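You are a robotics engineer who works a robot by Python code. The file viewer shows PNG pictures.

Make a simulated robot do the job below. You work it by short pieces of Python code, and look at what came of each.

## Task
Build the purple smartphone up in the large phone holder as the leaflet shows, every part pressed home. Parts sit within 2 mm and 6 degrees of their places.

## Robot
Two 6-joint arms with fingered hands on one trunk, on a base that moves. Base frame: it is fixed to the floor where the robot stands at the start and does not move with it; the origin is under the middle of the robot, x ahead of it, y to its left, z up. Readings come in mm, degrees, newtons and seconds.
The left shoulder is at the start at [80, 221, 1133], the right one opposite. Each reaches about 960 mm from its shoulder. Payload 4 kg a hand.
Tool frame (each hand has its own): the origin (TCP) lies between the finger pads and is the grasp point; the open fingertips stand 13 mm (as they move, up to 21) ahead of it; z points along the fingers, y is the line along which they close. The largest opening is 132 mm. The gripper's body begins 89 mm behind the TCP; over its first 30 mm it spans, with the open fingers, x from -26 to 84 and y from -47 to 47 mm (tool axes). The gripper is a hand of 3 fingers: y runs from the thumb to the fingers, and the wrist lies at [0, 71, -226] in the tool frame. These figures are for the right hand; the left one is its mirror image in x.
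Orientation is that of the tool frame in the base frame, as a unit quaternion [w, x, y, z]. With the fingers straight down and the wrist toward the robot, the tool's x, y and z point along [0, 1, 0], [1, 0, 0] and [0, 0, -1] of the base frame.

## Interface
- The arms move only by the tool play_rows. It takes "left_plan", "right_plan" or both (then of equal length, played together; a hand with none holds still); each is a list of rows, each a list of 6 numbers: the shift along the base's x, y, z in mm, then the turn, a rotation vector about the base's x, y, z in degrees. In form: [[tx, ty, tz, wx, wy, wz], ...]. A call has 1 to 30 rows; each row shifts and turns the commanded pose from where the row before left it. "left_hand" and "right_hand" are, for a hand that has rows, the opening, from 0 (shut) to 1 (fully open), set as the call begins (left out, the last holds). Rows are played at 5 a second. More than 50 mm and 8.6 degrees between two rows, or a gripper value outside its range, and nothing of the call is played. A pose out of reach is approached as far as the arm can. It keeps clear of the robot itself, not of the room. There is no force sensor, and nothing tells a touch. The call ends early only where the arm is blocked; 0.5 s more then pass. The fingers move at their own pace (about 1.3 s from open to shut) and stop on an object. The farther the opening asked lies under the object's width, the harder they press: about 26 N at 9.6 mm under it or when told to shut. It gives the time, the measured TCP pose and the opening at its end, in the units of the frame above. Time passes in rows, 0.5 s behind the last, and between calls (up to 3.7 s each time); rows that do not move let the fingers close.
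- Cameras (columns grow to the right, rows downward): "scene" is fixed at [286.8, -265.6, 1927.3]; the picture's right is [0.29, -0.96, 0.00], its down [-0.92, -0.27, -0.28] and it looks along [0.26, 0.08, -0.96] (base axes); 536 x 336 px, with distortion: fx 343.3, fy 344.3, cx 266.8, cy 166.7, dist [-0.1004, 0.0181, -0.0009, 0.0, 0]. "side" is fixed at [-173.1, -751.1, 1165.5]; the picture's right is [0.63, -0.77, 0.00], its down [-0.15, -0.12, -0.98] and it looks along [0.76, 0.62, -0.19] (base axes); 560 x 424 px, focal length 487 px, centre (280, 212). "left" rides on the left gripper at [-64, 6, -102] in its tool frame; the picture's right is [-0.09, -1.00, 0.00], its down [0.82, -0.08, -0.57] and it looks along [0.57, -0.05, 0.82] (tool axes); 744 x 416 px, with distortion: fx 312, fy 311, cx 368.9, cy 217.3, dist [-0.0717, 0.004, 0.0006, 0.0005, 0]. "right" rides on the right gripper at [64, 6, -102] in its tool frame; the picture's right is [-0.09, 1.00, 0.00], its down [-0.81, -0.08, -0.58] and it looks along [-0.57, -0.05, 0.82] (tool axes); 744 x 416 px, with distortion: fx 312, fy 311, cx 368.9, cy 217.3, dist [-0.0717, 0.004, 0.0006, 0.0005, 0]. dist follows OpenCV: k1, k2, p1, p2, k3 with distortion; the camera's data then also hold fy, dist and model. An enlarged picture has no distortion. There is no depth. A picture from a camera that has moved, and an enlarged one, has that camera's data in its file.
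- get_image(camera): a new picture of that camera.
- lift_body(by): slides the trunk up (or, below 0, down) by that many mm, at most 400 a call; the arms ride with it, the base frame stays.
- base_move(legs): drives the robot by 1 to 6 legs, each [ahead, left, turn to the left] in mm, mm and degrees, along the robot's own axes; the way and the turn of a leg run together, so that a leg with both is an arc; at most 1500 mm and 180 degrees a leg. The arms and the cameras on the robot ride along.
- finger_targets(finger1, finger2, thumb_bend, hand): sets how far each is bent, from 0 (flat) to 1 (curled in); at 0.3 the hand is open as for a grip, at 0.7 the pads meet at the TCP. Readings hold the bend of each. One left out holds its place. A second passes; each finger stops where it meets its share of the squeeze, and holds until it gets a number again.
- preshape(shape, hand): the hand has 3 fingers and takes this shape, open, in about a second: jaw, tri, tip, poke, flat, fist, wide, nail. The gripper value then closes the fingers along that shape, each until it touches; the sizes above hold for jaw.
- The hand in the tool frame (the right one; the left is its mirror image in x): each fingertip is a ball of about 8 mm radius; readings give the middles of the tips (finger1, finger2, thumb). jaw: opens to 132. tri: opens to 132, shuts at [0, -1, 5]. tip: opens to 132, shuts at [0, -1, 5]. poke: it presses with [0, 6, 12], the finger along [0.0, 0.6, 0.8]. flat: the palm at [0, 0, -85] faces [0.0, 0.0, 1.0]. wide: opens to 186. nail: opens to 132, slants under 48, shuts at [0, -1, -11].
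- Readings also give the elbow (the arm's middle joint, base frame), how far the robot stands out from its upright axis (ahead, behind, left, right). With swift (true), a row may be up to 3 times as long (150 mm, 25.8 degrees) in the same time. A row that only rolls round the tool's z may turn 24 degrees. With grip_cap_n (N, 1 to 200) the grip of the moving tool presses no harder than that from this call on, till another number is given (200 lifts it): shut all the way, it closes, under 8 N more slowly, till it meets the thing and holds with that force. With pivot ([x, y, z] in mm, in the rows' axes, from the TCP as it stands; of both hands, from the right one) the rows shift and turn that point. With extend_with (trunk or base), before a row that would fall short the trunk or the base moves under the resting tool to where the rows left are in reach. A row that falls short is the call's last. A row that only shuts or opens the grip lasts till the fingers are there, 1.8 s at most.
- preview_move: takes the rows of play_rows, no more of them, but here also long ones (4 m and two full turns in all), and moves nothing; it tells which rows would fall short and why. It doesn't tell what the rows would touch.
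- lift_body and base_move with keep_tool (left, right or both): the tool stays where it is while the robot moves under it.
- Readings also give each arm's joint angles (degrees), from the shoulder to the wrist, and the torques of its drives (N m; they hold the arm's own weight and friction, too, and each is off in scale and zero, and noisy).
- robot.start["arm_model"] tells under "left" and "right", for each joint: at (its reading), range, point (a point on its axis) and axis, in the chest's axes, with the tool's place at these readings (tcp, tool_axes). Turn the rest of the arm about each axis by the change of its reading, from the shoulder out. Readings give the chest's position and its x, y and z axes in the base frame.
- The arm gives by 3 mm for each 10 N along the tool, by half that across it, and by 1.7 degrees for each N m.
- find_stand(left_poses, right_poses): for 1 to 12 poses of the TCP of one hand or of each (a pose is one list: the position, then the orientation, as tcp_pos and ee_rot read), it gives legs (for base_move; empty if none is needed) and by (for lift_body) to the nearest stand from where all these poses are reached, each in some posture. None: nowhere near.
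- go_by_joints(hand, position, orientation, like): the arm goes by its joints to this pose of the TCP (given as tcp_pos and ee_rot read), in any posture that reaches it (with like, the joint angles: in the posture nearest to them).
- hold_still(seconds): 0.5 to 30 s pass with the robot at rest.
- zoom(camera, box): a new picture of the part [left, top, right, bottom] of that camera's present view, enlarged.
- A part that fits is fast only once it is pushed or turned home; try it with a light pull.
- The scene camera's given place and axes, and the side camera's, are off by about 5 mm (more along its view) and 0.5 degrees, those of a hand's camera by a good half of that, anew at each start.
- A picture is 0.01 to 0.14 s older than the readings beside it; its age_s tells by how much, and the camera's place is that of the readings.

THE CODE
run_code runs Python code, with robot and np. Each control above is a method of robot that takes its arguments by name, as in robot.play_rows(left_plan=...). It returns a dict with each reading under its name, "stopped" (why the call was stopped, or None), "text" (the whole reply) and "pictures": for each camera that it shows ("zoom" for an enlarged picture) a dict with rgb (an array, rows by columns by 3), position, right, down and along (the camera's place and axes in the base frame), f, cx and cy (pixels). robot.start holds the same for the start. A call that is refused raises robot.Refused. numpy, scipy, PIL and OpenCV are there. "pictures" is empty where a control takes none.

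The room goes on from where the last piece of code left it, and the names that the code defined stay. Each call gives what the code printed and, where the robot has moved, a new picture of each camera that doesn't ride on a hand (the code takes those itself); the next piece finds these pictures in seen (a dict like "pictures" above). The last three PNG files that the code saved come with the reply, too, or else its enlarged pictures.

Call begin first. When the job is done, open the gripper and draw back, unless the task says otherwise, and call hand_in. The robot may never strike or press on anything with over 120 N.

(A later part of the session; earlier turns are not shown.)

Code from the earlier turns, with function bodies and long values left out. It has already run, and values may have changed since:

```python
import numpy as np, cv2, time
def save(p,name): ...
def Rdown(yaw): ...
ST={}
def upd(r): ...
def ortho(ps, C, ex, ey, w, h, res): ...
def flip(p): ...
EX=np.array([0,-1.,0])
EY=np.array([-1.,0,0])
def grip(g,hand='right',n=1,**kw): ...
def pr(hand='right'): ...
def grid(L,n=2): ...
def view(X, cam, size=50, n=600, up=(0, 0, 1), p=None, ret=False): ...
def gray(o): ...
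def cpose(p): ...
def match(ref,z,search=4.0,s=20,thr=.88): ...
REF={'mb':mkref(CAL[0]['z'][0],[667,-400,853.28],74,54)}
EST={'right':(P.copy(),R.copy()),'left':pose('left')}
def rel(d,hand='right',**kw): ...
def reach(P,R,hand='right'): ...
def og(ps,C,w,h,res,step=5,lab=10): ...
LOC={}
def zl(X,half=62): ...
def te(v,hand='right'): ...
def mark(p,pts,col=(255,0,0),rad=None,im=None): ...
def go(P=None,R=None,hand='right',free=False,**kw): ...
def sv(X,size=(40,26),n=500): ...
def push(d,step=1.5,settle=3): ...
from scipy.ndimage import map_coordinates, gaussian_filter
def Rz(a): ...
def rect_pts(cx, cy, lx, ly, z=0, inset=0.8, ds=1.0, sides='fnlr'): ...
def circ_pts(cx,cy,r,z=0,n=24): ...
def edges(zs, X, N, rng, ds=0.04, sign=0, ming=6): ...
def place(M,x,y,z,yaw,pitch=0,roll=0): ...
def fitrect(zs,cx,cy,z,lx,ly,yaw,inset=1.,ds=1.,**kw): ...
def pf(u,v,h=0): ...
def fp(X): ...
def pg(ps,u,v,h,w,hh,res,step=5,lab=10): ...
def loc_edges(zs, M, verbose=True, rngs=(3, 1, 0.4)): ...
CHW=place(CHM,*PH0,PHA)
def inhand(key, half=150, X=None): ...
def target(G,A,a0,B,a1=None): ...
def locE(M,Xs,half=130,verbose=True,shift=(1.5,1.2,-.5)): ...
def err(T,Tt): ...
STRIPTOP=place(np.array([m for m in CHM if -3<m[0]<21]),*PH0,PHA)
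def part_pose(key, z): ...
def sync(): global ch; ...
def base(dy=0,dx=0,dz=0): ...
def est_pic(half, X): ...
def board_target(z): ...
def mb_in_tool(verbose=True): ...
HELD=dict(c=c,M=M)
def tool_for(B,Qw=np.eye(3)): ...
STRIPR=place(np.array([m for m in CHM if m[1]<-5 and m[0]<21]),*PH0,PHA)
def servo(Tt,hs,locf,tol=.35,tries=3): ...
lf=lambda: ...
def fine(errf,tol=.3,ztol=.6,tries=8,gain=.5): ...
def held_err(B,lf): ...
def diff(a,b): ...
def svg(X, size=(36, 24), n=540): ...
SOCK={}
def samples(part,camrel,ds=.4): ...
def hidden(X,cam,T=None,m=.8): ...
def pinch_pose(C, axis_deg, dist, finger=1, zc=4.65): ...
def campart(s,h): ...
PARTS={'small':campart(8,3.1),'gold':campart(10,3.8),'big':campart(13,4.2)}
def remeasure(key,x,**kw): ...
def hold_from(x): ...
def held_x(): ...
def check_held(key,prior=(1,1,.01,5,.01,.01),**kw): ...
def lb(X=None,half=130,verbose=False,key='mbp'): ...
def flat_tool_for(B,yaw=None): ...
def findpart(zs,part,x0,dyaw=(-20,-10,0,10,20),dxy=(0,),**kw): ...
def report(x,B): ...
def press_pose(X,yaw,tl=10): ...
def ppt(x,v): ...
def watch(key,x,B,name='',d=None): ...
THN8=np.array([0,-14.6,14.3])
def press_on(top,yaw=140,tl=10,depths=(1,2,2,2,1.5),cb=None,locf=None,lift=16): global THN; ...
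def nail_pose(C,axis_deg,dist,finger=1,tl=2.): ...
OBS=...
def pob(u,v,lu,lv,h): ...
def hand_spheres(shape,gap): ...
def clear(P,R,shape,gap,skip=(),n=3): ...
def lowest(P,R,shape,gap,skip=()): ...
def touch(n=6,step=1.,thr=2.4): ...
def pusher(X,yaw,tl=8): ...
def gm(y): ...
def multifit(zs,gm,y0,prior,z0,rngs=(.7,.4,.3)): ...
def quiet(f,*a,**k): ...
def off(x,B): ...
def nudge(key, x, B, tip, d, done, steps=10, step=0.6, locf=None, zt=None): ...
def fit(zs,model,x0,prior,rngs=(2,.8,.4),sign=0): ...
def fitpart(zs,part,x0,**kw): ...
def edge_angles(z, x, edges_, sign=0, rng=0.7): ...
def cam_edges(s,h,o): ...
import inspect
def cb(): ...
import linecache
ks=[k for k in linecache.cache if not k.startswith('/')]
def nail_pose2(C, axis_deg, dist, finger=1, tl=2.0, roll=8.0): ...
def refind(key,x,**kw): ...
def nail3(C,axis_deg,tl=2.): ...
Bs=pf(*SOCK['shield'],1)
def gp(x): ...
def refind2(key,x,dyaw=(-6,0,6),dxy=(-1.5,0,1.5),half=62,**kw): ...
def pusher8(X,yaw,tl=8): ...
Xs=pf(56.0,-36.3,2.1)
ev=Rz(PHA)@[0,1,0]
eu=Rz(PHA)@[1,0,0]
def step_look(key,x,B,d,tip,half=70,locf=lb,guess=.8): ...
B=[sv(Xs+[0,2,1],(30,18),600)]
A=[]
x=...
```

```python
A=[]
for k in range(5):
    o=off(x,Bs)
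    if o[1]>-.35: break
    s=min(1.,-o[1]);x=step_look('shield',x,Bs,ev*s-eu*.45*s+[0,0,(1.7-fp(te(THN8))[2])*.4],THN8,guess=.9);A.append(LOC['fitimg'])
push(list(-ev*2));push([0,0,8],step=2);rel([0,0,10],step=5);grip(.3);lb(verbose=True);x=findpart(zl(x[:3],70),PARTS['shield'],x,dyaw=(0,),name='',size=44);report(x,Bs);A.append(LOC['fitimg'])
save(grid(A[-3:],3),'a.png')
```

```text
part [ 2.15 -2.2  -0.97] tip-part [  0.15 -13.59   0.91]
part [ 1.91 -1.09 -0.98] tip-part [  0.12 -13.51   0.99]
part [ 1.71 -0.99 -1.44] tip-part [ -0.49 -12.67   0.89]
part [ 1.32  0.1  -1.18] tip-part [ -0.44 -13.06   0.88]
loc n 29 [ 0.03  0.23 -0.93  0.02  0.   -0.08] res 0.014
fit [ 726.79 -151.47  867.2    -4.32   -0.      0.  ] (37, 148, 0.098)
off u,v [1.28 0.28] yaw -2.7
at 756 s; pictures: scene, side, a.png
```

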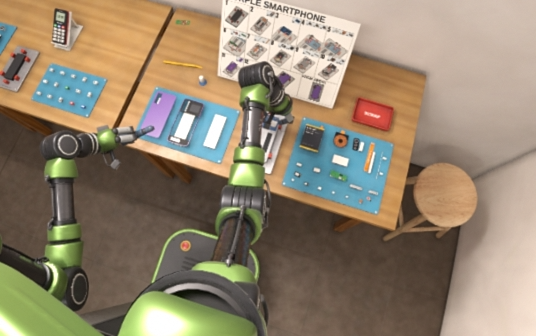

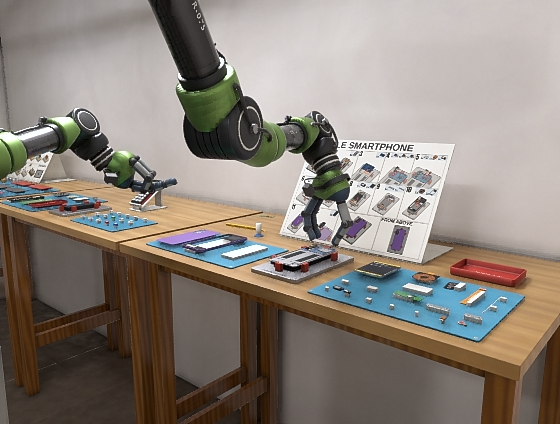

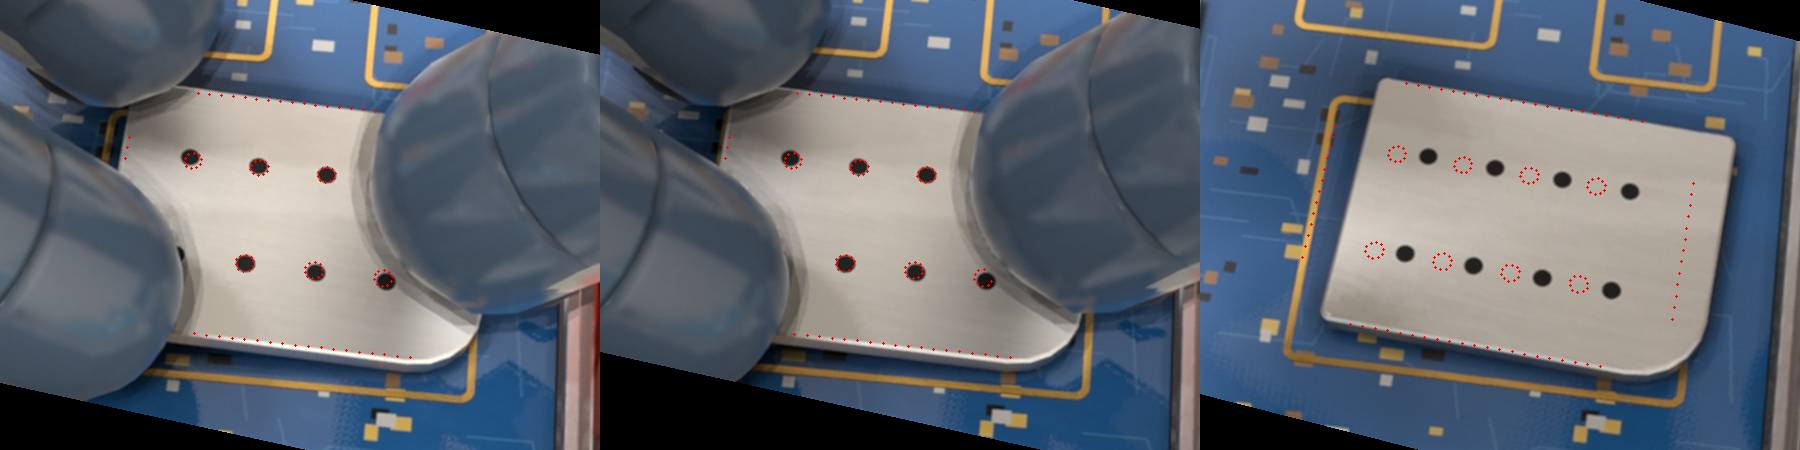

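```python
zA=zl(x[:3],70);x=findpart(zA,PARTS['shield'],x+[0,-2.5,0,0,0,0],dyaw=(0,),name='',size=44);report(x,Bs);A=[LOC['fitimg']]
go(Bs+[0,0,32],Rdown(150),step=10);lb(verbose=True);zB=zl(x[:3],70)
def gm(y): return dict(h=y[3],boxes=[(0,0,20,27,y[3],y[3],4.5,'fnlr')],circles=[(a,b,.65,y[3]) for a in(-4,4) for b in(-6.5,-1.5,3.5,8.5)])
y=multifit([zA,zB],gm,[x[0],x[1],x[3],1.9],np.array([2,2,5,2]),Bs[2],rngs=(.6,.5,.3));print(y)
x=fitpart(zB,gm(y),[y[0],y[1],Bs[2],y[2]],rngs=(.4,.3),name='',size=44);report(x,Bs);A.append(LOC['fitimg'])
save(grid(A),'a.png');save(sv(Bs+[0,0,2],(44,22),900),'c.png')
```

```text
fit [ 726.69 -153.78  867.2    -5.08   -0.      0.  ] (116, 148, 0.047)
off u,v [ 1.25 -2.04] yaw -3.5
loc n 7 [-0.2   0.18  0.58  0.02  0.   -0.03] res 0.014
[ 726.58 -153.81   -5.03    1.72]
fit [ 726.58 -153.82  867.2    -4.97    0.     -0.  ] (147, 148, 0.049)
off u,v [ 1.15 -2.07] yaw -3.4
at 759 s; pictures: scene, side, a.png, c.png
```

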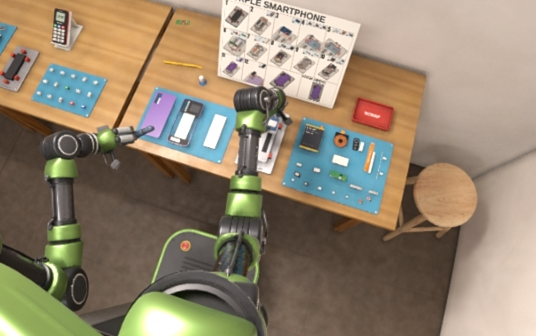

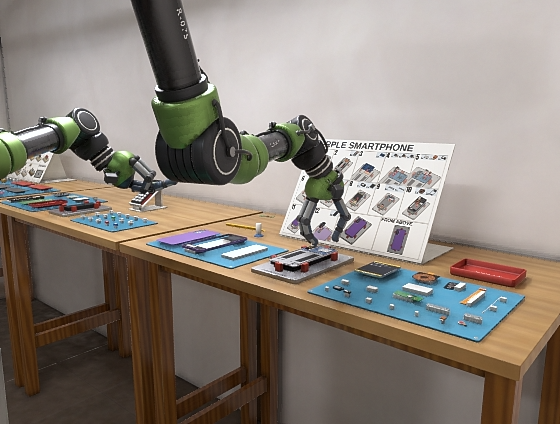

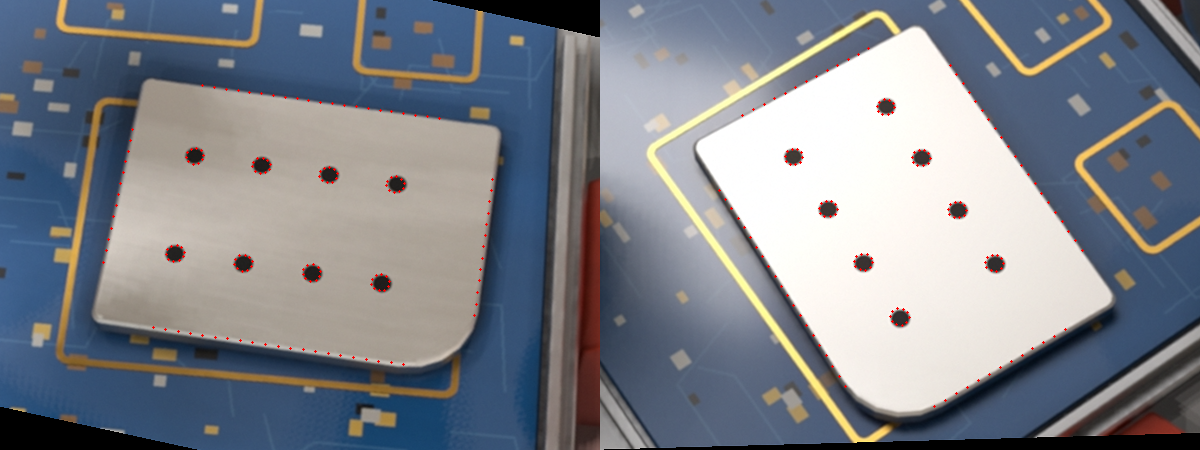

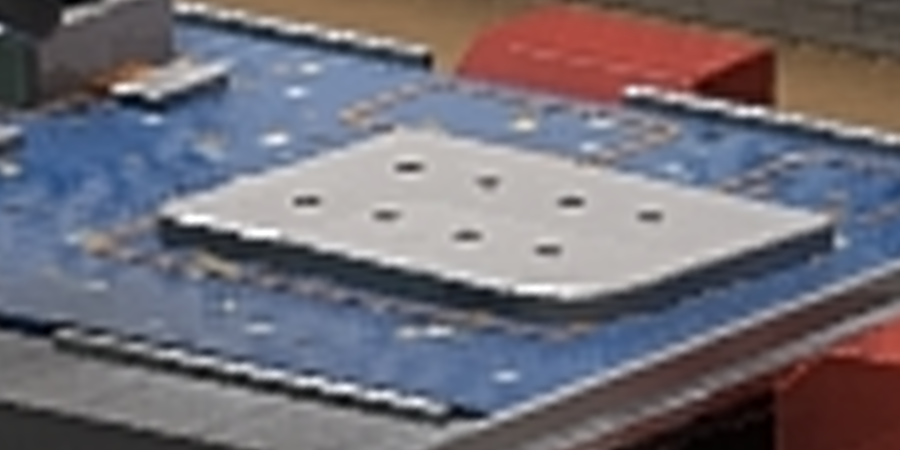

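```python
PARTS['shield']=gm([0,0,0,1.65])
grip(.08);Xs=ppt(x,[2.5,-13.5-2.3,.6]);Pp,Rp=pusher8(Xs,88.4,5);print(fp(Xs))
go(Pp+[0,0,12],Rp,step=8);lb(verbose=True);go(Pp+[0,0,4],Rp,step=3);lb();push(list(Xs+[0,0,.2]-te(THN8)),step=1);lb();print(fp(te(THN8)))
A=[]
for k in range(6):
    o=off(x,Bs)
    if o[1]>-.3: break
    s=min(.9,-o[1]+.1);x=step_look('shield',x,Bs,ev*s-eu*.3*s+[0,0,(1.6-fp(te(THN8))[2])*.4],THN8,guess=.5);A.append(LOC['fitimg'])
push(list(-ev*.6+[0,0,3]));push([0,0,6],step=2);rel([0,0,10],step=5);grip(.3);lb(verbose=True);x=findpart(zl(x[:3],70),PARTS['shield'],x,dyaw=(0,),dxy=(-1,0,1),name='',size=44);report(x,Bs);A.append(LOC['fitimg'])
save(grid(A[-3:],3),'a.png')
```

```text
[ 55.84 -32.73   1.6 ]
loc n 14 [ 0.24  0.17 -0.32  0.   -0.   -0.07] res 0.012
[ 55.91 -32.81   1.94]
part [ 1.16 -2.08 -3.42] tip-part [  2.57 -15.43   0.96]
part [ 0.94 -1.52 -3.52] tip-part [  2.41 -14.98   0.95]
part [ 0.64 -0.44 -3.72] tip-part [  2.38 -14.99   1.  ]
part [ 0.56  0.51 -3.63] tip-part [  2.3  -15.47   0.64]
loc n 23 [ 0.48  0.46 -0.72  0.    0.01 -0.1 ] res 0.01
fit [ 726.09 -151.23  867.2    -5.29    0.      0.  ] (127, 148, 0.042)
off u,v [0.58 0.5 ] yaw -3.7
at 776 s; pictures: scene, side, a.png
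```

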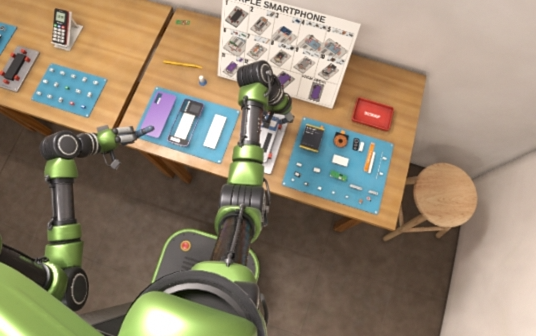

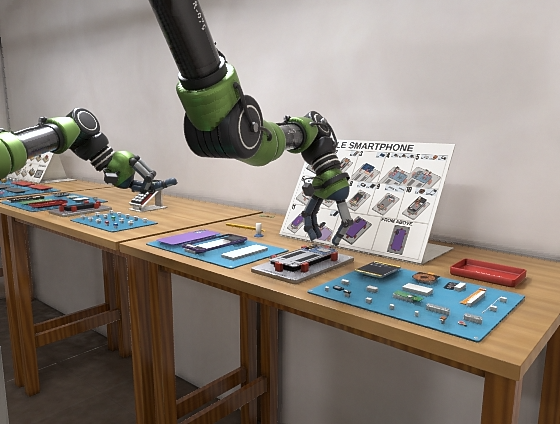

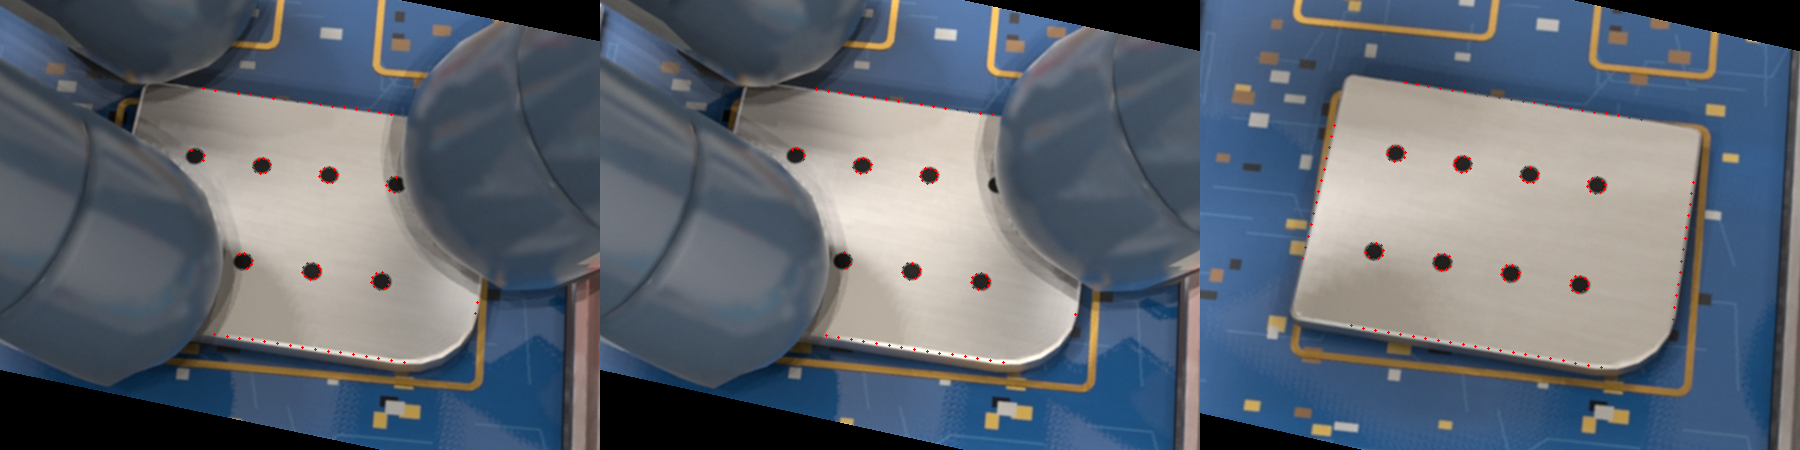

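```python
grip(.08);Xs=ppt(x,[10+3.2,10,.6]);Pp,Rp=pusher8(Xs,158,13);OBS['shield']=(x[0],x[1],20,27,x[3],Bs[2]+1.65);print(fp(Xs),reach(Pp,Rp)[0],clear(Pp,Rp,'jaw',10.6,n=5))
go(Pp+[0,0,12],Rp,step=8);lb(verbose=True);go(Pp+[0,0,4],Rp,step=3);lb();push(list(Xs+[0,0,.3]-te(THN8)),step=1);lb(verbose=True);print(fp(te(THN8)))
A=[]
for k in range(7):
    o=off(x,Bs)
    if o[2]>-1.3 or o[0]<-.5: break
    x=step_look('shield',x,Bs,-eu*.6+[0,0,(1.7-fp(te(THN8))[2])*.4],THN8,guess=.2);A.append(LOC['fitimg'])
push(list(eu*.6+[0,0,3]));push([0,0,6],step=2);rel([0,0,10],step=5);lb(verbose=True);x=findpart(zl(x[:3],70),PARTS['shield'],x,dyaw=(0,),dxy=(-1,0,1),name='',size=44);report(x,Bs);A.append(LOC['fitimg'])
save(grid(A[-3:],3),'a.png')
```

```text
[67.52 -5.1   1.6 ] 25.738720916305653 [(0.5, 'board', 'thn'), (1.3, 'gold', 'f2n'), (1.4, 'shield', 'th'), (1.5, 'floor', 'thn'), (3.0, 'small', 'f2n')]
loc n 4 [ 0.53 -0.3   0.28 -0.   -0.   -0.  ] res 0.016
loc n 3 [ 0.24  0.2  -0.26 -0.01  0.   -0.02] res 0.009
[67.79 -4.91  1.65]
part [ 0.5   0.63 -3.6 ] tip-part [13.15 10.    1.28]
part [ 0.51  0.62 -3.61] tip-part [12.98  9.9   1.27]
locate failed 2
part [ 0.9   0.81 -3.33] tip-part [12.08  9.62  1.06]
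part [ 0.54  0.6  -3.56] tip-part [11.14  9.87  1.16]
locate failed 2
part [-0.44  0.68 -3.17] tip-part [11.6   9.74  0.98]
locate failed 2
part [-0.29  0.59 -3.04] tip-part [10.86  9.75  0.86]
locate failed 2
part [-1.22  0.63 -2.87] tip-part [11.22  9.7   0.8 ]
loc n 5 [-0.89 -0.02 -0.33  0.01  0.02 -0.12] res 0.021
fit [ 723.74 -151.19  867.2    -4.32    0.     -0.  ] (147, 148, 0.042)
off u,v [-1.77  0.47] yaw -2.7
at 794 s; pictures: scene, side, a.png
```

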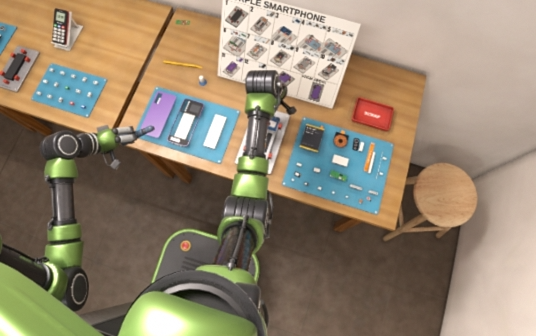

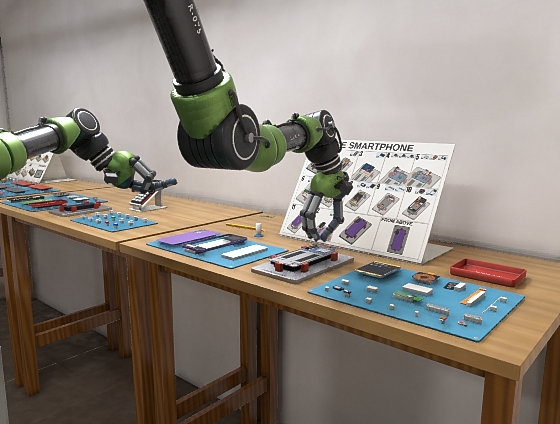

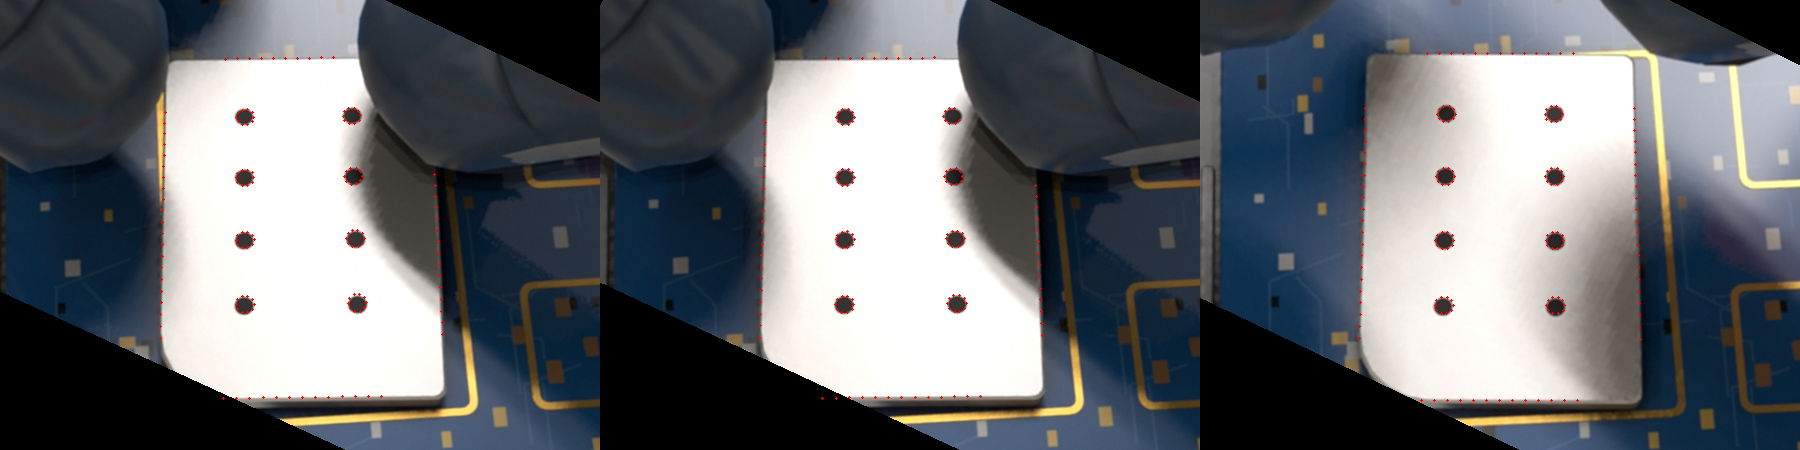

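```python
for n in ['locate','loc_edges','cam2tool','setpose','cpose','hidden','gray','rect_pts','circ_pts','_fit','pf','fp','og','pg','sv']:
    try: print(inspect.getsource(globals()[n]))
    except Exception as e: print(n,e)
r=REF['mbp'];print({k:(v if np.size(v)<5 else np.shape(v)) for k,v in r.items()},CHW.shape,STRIPR.shape,STRIPTOP.shape)
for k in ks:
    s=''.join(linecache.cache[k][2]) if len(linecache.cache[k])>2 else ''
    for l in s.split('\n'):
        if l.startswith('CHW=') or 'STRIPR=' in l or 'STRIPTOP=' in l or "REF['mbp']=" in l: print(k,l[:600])
save(np.dstack([r['G']]*3).astype(np.uint8),'a.png')
```

```text
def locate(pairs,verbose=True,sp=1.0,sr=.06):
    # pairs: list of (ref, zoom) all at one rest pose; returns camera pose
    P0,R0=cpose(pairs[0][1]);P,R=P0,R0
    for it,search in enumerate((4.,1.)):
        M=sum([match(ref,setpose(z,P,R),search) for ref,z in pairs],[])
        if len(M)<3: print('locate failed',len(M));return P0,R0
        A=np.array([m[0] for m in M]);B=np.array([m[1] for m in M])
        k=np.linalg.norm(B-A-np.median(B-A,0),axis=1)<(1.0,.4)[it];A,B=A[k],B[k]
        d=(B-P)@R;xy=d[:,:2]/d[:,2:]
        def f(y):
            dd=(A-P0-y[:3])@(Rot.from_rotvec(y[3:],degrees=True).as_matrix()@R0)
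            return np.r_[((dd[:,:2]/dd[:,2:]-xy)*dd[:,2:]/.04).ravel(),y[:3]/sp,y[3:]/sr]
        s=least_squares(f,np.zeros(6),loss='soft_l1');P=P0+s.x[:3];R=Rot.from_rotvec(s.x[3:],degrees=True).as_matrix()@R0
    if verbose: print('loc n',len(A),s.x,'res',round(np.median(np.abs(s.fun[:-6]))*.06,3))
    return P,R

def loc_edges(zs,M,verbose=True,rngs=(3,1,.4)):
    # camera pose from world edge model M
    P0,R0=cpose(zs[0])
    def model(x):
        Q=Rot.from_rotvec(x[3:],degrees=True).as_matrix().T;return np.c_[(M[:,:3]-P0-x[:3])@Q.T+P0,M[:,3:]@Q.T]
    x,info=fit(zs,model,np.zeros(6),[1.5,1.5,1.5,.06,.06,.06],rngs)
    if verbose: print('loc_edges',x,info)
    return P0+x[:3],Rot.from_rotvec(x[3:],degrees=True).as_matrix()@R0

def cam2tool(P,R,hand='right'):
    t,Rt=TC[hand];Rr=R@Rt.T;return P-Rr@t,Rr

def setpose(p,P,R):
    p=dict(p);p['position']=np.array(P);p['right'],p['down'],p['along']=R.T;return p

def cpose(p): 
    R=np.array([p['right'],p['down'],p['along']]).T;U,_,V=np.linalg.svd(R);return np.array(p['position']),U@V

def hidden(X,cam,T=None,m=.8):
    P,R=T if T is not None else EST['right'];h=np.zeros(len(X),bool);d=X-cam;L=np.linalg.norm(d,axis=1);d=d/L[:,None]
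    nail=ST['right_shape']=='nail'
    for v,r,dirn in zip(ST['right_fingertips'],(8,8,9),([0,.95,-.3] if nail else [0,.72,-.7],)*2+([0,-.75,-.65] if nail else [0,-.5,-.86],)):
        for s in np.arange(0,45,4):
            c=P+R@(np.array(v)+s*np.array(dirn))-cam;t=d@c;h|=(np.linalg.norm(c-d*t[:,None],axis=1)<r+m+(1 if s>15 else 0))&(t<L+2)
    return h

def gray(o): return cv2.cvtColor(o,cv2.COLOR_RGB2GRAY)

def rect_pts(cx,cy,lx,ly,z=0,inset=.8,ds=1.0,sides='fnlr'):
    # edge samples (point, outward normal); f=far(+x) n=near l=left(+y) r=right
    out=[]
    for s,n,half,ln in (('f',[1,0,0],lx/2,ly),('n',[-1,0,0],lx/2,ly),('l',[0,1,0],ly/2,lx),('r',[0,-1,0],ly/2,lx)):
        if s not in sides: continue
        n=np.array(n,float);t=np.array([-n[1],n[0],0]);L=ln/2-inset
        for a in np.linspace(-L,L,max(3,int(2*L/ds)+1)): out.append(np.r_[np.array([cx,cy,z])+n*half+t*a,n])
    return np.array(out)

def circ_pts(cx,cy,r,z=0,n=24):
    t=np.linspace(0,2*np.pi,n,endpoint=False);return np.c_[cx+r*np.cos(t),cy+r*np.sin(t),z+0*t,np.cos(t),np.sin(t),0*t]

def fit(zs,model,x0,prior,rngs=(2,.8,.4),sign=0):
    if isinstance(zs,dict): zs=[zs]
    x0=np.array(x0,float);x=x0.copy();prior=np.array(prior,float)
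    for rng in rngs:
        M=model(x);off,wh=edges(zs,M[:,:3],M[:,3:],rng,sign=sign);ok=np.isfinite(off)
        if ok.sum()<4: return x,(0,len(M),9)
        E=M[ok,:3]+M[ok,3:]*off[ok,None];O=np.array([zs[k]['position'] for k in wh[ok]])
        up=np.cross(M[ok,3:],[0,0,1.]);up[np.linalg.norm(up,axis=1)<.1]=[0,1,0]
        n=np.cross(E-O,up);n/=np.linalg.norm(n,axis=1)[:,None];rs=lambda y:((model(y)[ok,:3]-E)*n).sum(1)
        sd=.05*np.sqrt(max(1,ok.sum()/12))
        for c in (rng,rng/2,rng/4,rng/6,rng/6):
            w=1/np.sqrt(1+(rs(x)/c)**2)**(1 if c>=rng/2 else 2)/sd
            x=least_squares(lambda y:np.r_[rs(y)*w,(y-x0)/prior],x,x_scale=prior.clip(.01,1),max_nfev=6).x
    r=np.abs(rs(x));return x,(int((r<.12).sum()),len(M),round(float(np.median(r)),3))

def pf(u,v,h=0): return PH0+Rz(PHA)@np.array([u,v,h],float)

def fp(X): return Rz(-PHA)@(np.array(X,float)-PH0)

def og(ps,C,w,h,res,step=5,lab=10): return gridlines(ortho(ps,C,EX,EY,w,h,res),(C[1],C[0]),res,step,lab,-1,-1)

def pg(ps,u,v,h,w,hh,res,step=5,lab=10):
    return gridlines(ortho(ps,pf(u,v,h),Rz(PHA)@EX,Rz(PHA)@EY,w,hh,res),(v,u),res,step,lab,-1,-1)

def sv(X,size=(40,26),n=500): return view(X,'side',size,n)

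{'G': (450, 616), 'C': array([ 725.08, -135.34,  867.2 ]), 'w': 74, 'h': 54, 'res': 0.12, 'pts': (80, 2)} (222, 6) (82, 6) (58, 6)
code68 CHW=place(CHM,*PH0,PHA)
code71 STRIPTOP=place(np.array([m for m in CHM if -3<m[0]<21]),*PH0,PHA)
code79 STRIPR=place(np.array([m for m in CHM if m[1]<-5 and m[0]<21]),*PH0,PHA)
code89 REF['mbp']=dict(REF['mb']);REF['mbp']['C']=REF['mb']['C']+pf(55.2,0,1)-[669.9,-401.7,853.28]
at 794 s; pictures: a.png
```

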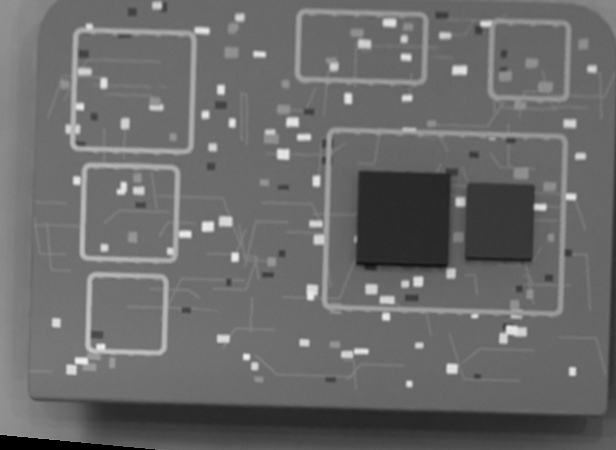

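```python
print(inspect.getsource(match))
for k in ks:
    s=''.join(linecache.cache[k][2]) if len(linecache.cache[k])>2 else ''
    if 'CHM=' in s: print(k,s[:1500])
save(LOC['z'][0],'a.png')
```

```text
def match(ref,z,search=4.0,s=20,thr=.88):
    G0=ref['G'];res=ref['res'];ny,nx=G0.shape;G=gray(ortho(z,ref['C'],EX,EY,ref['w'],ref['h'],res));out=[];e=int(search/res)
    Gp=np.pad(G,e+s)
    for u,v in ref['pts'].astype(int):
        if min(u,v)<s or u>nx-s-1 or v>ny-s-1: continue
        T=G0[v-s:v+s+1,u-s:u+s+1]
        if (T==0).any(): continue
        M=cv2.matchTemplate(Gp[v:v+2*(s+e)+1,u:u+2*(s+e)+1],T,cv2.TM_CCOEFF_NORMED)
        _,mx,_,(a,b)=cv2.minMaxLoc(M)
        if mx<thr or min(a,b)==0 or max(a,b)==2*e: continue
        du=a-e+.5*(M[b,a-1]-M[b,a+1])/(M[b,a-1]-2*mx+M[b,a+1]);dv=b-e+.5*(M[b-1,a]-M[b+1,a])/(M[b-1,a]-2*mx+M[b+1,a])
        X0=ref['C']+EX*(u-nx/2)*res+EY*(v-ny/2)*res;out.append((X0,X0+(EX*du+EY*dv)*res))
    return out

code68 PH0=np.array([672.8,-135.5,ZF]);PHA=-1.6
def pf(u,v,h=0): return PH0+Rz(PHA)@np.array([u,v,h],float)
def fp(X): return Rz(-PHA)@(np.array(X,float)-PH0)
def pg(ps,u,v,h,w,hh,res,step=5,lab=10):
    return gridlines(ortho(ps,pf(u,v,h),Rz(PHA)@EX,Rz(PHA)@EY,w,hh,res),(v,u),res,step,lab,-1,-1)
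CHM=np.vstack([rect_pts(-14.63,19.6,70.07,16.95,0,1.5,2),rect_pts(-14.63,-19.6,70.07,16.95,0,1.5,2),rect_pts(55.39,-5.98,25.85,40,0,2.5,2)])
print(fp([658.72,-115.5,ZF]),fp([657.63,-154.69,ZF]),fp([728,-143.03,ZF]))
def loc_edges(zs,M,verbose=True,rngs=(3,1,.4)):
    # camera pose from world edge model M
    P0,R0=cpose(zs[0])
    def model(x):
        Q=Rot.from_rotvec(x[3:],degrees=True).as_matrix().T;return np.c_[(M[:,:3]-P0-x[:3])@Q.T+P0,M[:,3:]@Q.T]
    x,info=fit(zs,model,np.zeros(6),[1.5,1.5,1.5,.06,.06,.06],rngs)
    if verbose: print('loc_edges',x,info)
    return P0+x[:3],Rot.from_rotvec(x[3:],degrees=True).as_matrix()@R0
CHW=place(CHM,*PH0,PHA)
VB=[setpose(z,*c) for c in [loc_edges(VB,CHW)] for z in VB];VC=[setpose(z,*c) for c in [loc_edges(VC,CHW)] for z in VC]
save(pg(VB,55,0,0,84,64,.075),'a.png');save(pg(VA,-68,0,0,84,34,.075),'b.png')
at 794 s; pictures: a.png
```

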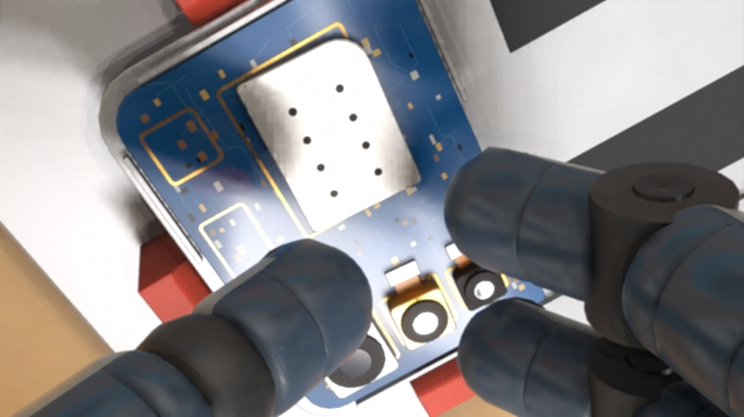

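```python
match_old=match
def hp(G): G=G.astype(np.float32);return G-gaussian_filter(G,7)
def match(ref,z,search=4.0,s=11,thr=.8):
    if not ref.get('small'): return match_old(ref,z,search)
    if 'H' not in ref: ref['H']=hp(ref['G'])
    G0=ref['H'];res=ref['res'];ny,nx=G0.shape;G=hp(gray(ortho(z,ref['C'],EX,EY,ref['w'],ref['h'],res)));out=[];e=int(search/res);Gp=np.pad(G,e+s);L=[];V=0
    for u,v in ref['pts'].astype(int):
        if min(u,v)<s or u>nx-s-1 or v>ny-s-1: continue
        W=Gp[v:v+2*(s+e)+1,u:u+2*(s+e)+1]
        if W.std()<.3: continue
        M=np.nan_to_num(cv2.matchTemplate(W,G0[v-s:v+s+1,u-s:u+s+1],cv2.TM_CCOEFF_NORMED));L.append((u,v,M));V=V+np.clip(M,0,1)**8
    if not L: return out
    V=gaussian_filter(V,1.5);b0,a0=np.unravel_index(V.argmax(),V.shape);w=5
    for u,v,M in L:
        K=np.full_like(M,-1);sl=(slice(max(1,b0-w),min(2*e,b0+w+1)),slice(max(1,a0-w),min(2*e,a0+w+1)));K[sl]=M[sl];b,a=np.unravel_index(K.argmax(),K.shape);mx=M[b,a]
        if mx<thr or mx<M[b-1:b+2,a-1:a+2].max(): continue
        du=a-e+.5*(M[b,a-1]-M[b,a+1])/(M[b,a-1]-2*mx+M[b,a+1]);dv=b-e+.5*(M[b-1,a]-M[b+1,a])/(M[b-1,a]-2*mx+M[b+1,a])
        X0=ref['C']+EX*(u-nx/2)*res+EY*(v-ny/2)*res;out.append((X0,X0+(EX*du+EY*dv)*res))
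    return out
r=REF['mbp'];m=np.zeros(r['G'].shape,np.uint8);cv2.fillPoly(m,[np.int32([[62,14],[596,26],[604,400],[42,385]])],255);m[158:278,345:548]=0
r['pts']=cv2.goodFeaturesToTrack(r['G'],260,0.01,10,blockSize=7,mask=m)[:,0];r['small']=True;print(len(r['pts']))
import time;t=time.time();lb(verbose=True);print(time.time()-t)
x=findpart(zl(x[:3],70),PARTS['shield'],x,dyaw=(0,),name='a.png',size=44);report(x,Bs)
```

```text
238
loc n 69 [-0.17 -0.03  0.24 -0.02 -0.   -0.15] res 0.048
2.8373498916625977
fit [ 723.75 -151.21  867.2    -4.38    0.     -0.  ] (146, 148, 0.04)
off u,v [-1.76  0.46] yaw -2.8
at 794 s; pictures: a.png
```

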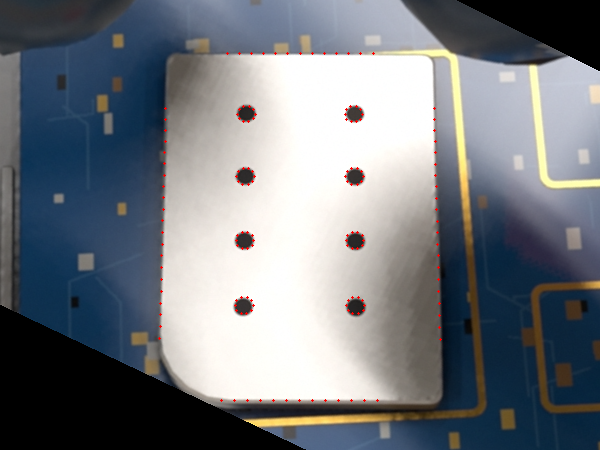

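```python
top=np.r_[x[:2],Bs[2]+1.65]+[.5,0,0];THN=THN8;OBS['shield']=(x[0],x[1],20,27,x[3],Bs[2]+1.65)
Pp,Rp=press_pose(top,150,12);print(clear(Pp,Rp,'jaw',10.6,skip=('shield',)))
def cb():
    global x
    keep=EST['right'];lb();x=quiet(findpart,zl(x[:3],70),PARTS['shield'],x,dyaw=(0,),dxy=(-1,0,1),name='',size=44);print(off(x,Bs));EST['right']=keep
press_on(top,yaw=150,tl=12,depths=(1,1.5),cb=cb,lift=10);cb();save(LOC['fitimg'],'a.png')
```

```text
[(0.6, 'chips', 'thn'), (1.6, 'board', 'thn'), (2.6, 'floor', 'thn')]
depth 1 F 5.3 | [-0.44  0.09 -2.87]
depth 2.5 F 8.4 | [-0.04 -0.09 -2.94]
[-0.03  0.09 -3.13]
at 802 s; pictures: scene, side, a.png
```

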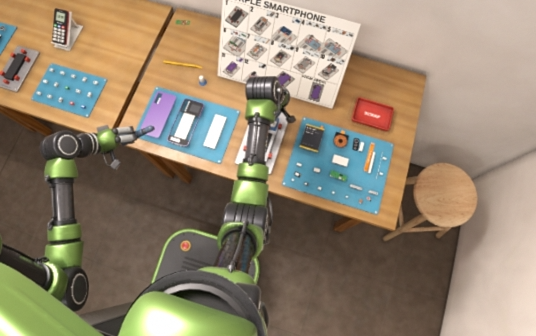

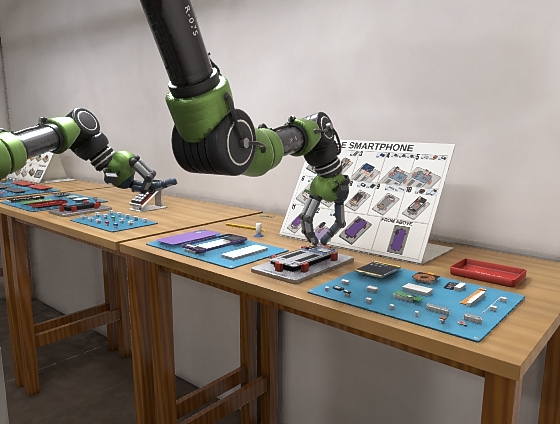

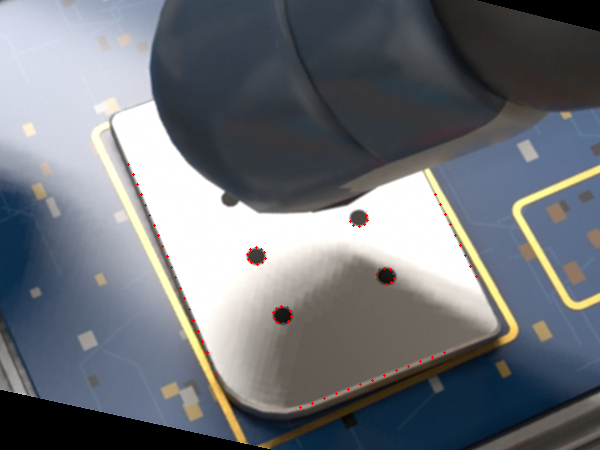

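```python
top=np.r_[x[:2],Bs[2]+1.65];press_on(top,yaw=150,tl=12,depths=(3,4,3,1.5));XS=x.copy();OBS['shield']=(x[0],x[1],20,27,x[3],Bs[2]+1.65);OBS.pop('chips')
rel([0,0,15],step=10);go([680,-260,915],Rdown(105),right_hand=.45);upd(robot.preshape(shape='nail',hand='right'));grip(.42)
print(reach([557,-495,885],Rdown(90))[0],reach([557,-495,855],Rdown(62))[0],reach([557,-495,855],Rdown(120))[0])
go([565,-495,885],Rdown(88))
z=est_pic(110,[562,-500,850]);save(og([z],[568,-505,855.5],70,56,.07),'a.png');save(sv([557,-495,852],(36,22),900),'b.png');pr()
```

```text
depth 3 F 6.2 | depth 7 F 13.2 | depth 10 F 17.2 | depth 11.5 F 20.0 | 36.339268237219144 23.427485199402412 24.144690546342133
off by [-0.7 -2.9  0.8] [ 0.23 -0.12 -0.06] [29.2, 6.9, 0.0, 91.6, -35.3, -79.9, -116.3]
[564.3, -497.9, 885.8] 55.1 nail [0.55, 0.56, 0.48] [[12.1, 36.2, -6.3], [-12.7, 35.0, -6.5], [0.5, -37.0, -7.1]]
at 824 s; pictures: scene, side, a.png, b.png
```

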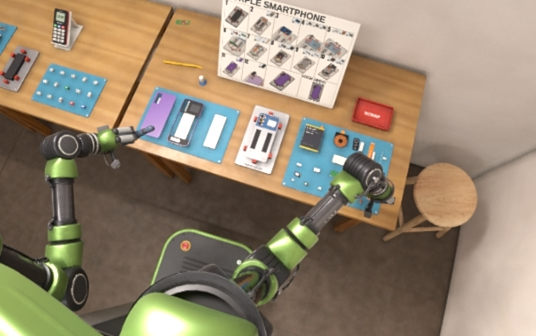

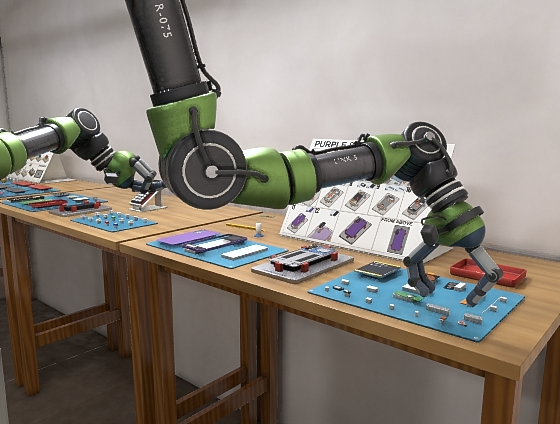

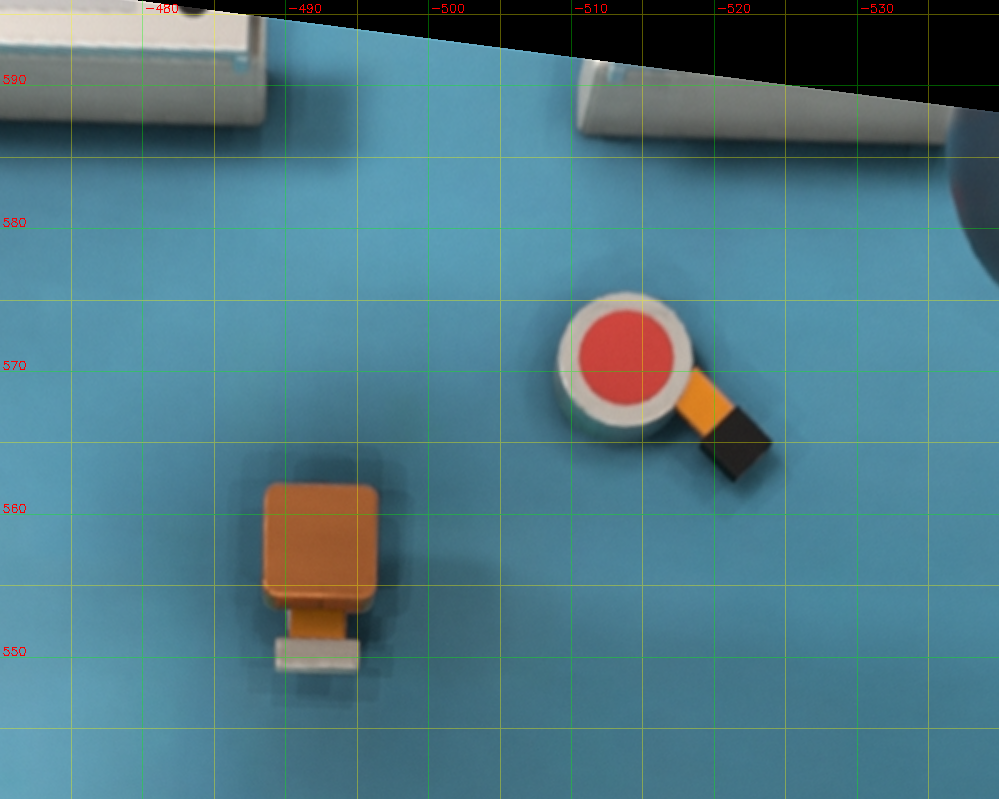

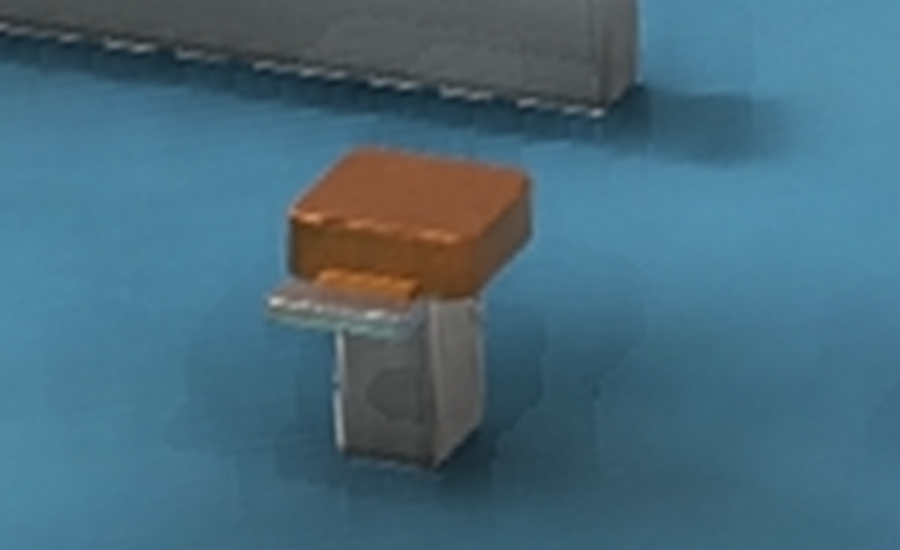

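```python
PARTS['front']=dict(h=2.8,boxes=[(0,0,8,8,2.8,2.8,1.2,'flr'),(0,0,8,8,0,0,1.2,'n'),(-7.3,0,2.2,6,1,1,.4,'fnlr')])
xs=findpart(zl([557,-492.5,853],62),PARTS['front'],[558,-492.5,852.3,-1.6],dyaw=(0,),dxy=(-.7,0,.7),name='',mask=False,size=24);A=[LOC['fitimg']]
OBS['front']=(xs[0],xs[1],8,8,xs[3],855.1)
def gp(x): return nail_pose2(x[:3]+[-.3,0,1.4],90+x[3],21.5,1,tl=2,roll=0)
Pp,Rp=gp(xs);print(Pp,clear(Pp,Rp,'nail',10.5,n=5))
HELD.update(c=Rp.T@(xs[:3]-Pp),M=Rp.T@Rz(xs[3]));Bs=pf(*SOCK['front'],1);Pt,Rt_=flat_tool_for(Bs);print(reach(Pt,Rt_)[0],reach(Pt+[0,0,20],Rt_)[0],clear(Pt,Rt_,'nail',1,n=4),clear(Pt,Rt_,'nail',9,n=4))
grip(.08,grip_cap_n=4)
go(Pp+[0,0,18],Rp,step=5);xs=refind2('front',xs,dyaw=(0,),mask=False,name='',size=24);A.append(LOC['fitimg'])
Pp,Rp=gp(xs);go(Pp+[0,0,5],Rp,step=3);xs=refind2('front',xs,dyaw=(0,),dxy=(-.8,0,.8),name='',size=24);A.append(LOC['fitimg'])
save(grid(A,3),'a.png');save(sv(xs[:3]+[0,0,5],(40,24),900),'b.png');pr();print(EST['right'][0])
```

```text
fit [ 558.31 -492.4   852.3    -1.44   -0.      0.  ] (75, 92, 0.027)
[ 562.87 -495.92  852.2 ] [(3.2, 'brL', 'f2'), (4.9, 'front', 'f1n'), (11.1, 'mot', 'thn'), (13.3, 'p_small', 'f1'), (18.7, 'brS', 'f2')]
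-5.903974283528651 7.994000027663176 [(1.2, 'board', 'thn'), (1.6, 'wallR', 'thn'), (2.2, 'floor', 'thn'), (3.3, 'cl5', 'f1')] [(0.4, 'wallR', 'thn'), (1.3, 'board', 'thn'), (1.7, 'wallT', 'f1n'), (2.3, 'floor', 'thn')]
fit [ 558.01 -492.95  852.3    -1.5    -0.      0.  ] (76, 92, 0.043)
fit [ 558.05 -493.13  852.3    -1.64   -0.      0.  ] (55, 87, 0.042)
[562.8, -496.1, 856.4] 10.9 nail [0.72, 0.72, 0.53] [[11.2, 13.1, -10.9], [-12.5, 13.2, -11.0], [0.1, -14.5, -12.2]]
[ 562.56 -496.47  857.2 ]
at 830 s; pictures: scene, side, a.png, b.png
```

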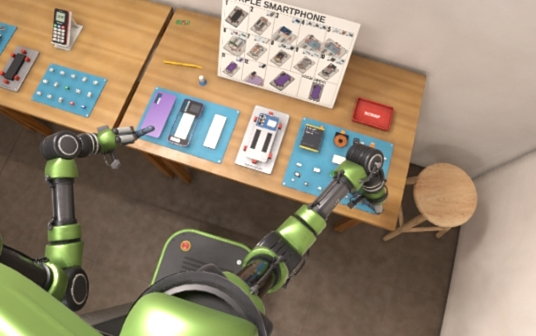

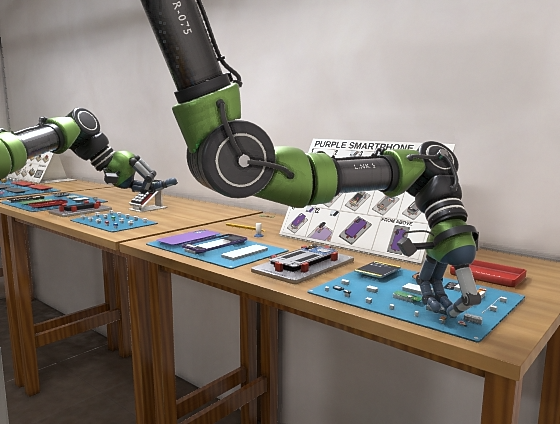

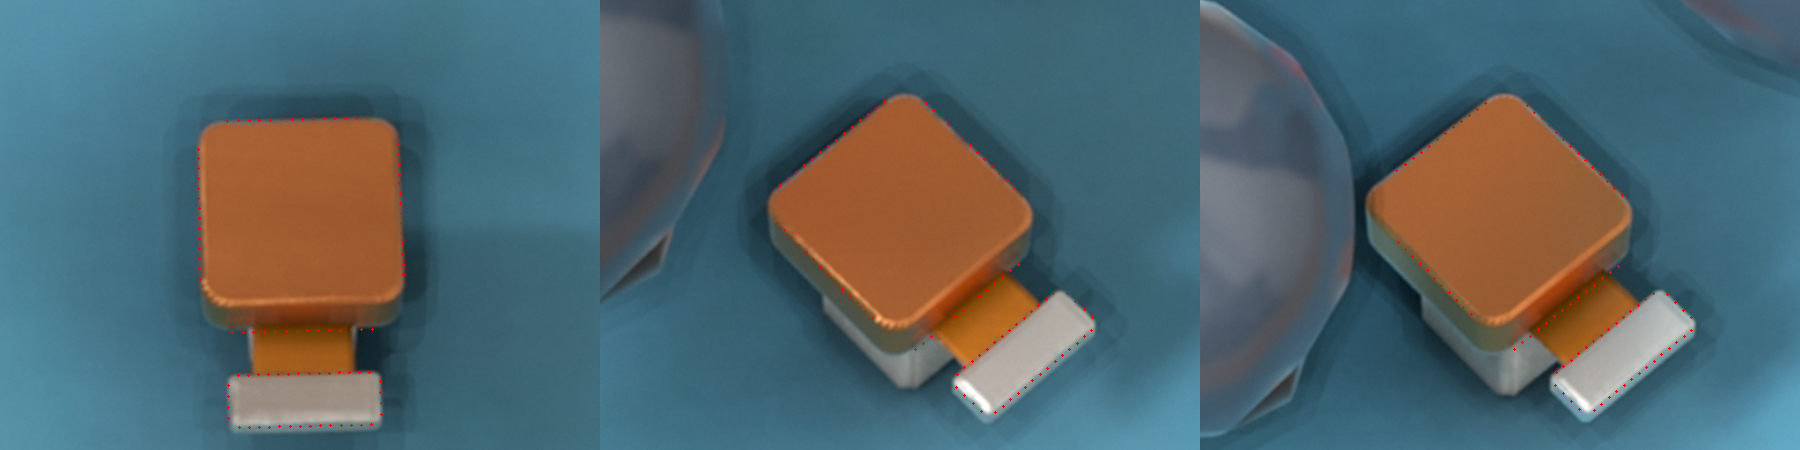

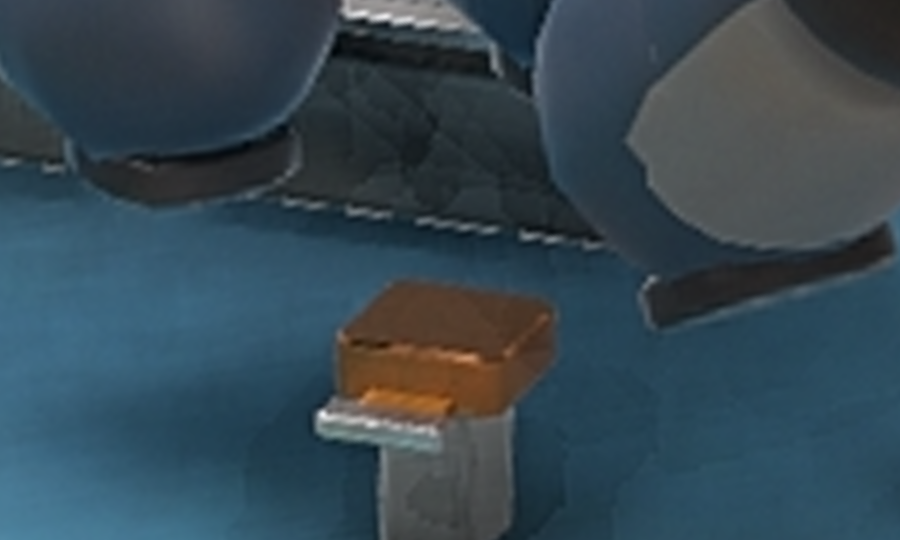

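```python
def sidecheck(X,pts,size=(32,20),n=900,shift=(0,0,0)):
    vp=view(np.array(X)+shift,'side',size,n,ret=True);S,nm=hand_spheres(ST['right_shape'],ST['right_grip opening'] if 'right_grip opening' in ST else 10.)
    im=mark(vp,[np.array(p)+shift for p in pts],(0,255,0))
    return mark(vp,[te(s[:3])+shift for s,k in zip(S,nm) if k.endswith('n')],(255,0,0),im=im)
print([k for k in ST if k.startswith('right')])
Pp,Rp=gp(xs);go(Pp+[0,0,.3],Rp,step=1.5);xs=refind2('front',xs,dyaw=(0,),dxy=(-.8,0,.8),name='b.png',size=24);print('off',gp(xs)[0]-EST['right'][0]);pr()
```

```text
['right_tcp_pos', 'right_ee_rot', 'right_finger_gap', 'right_shape', 'right_bend', 'right_fingertips', 'right_joint angles', 'right_joint torques', 'right_elbow', "right joints allow a turn about the tool's z of", 'right hand out of reach, approached as far as the arm can']
fit [ 558.21 -493.18  852.3    -1.62   -0.      0.  ] (51, 87, 0.06)
off [ 0.16 -0.05 -0.3 ]
[561.9, -496.7, 853.0] 10.9 nail [0.72, 0.72, 0.53] [[11.2, 13.1, -10.9], [-12.5, 13.2, -11.0], [0.1, -14.5, -12.2]]
at 832 s; pictures: scene, side, b.png
```

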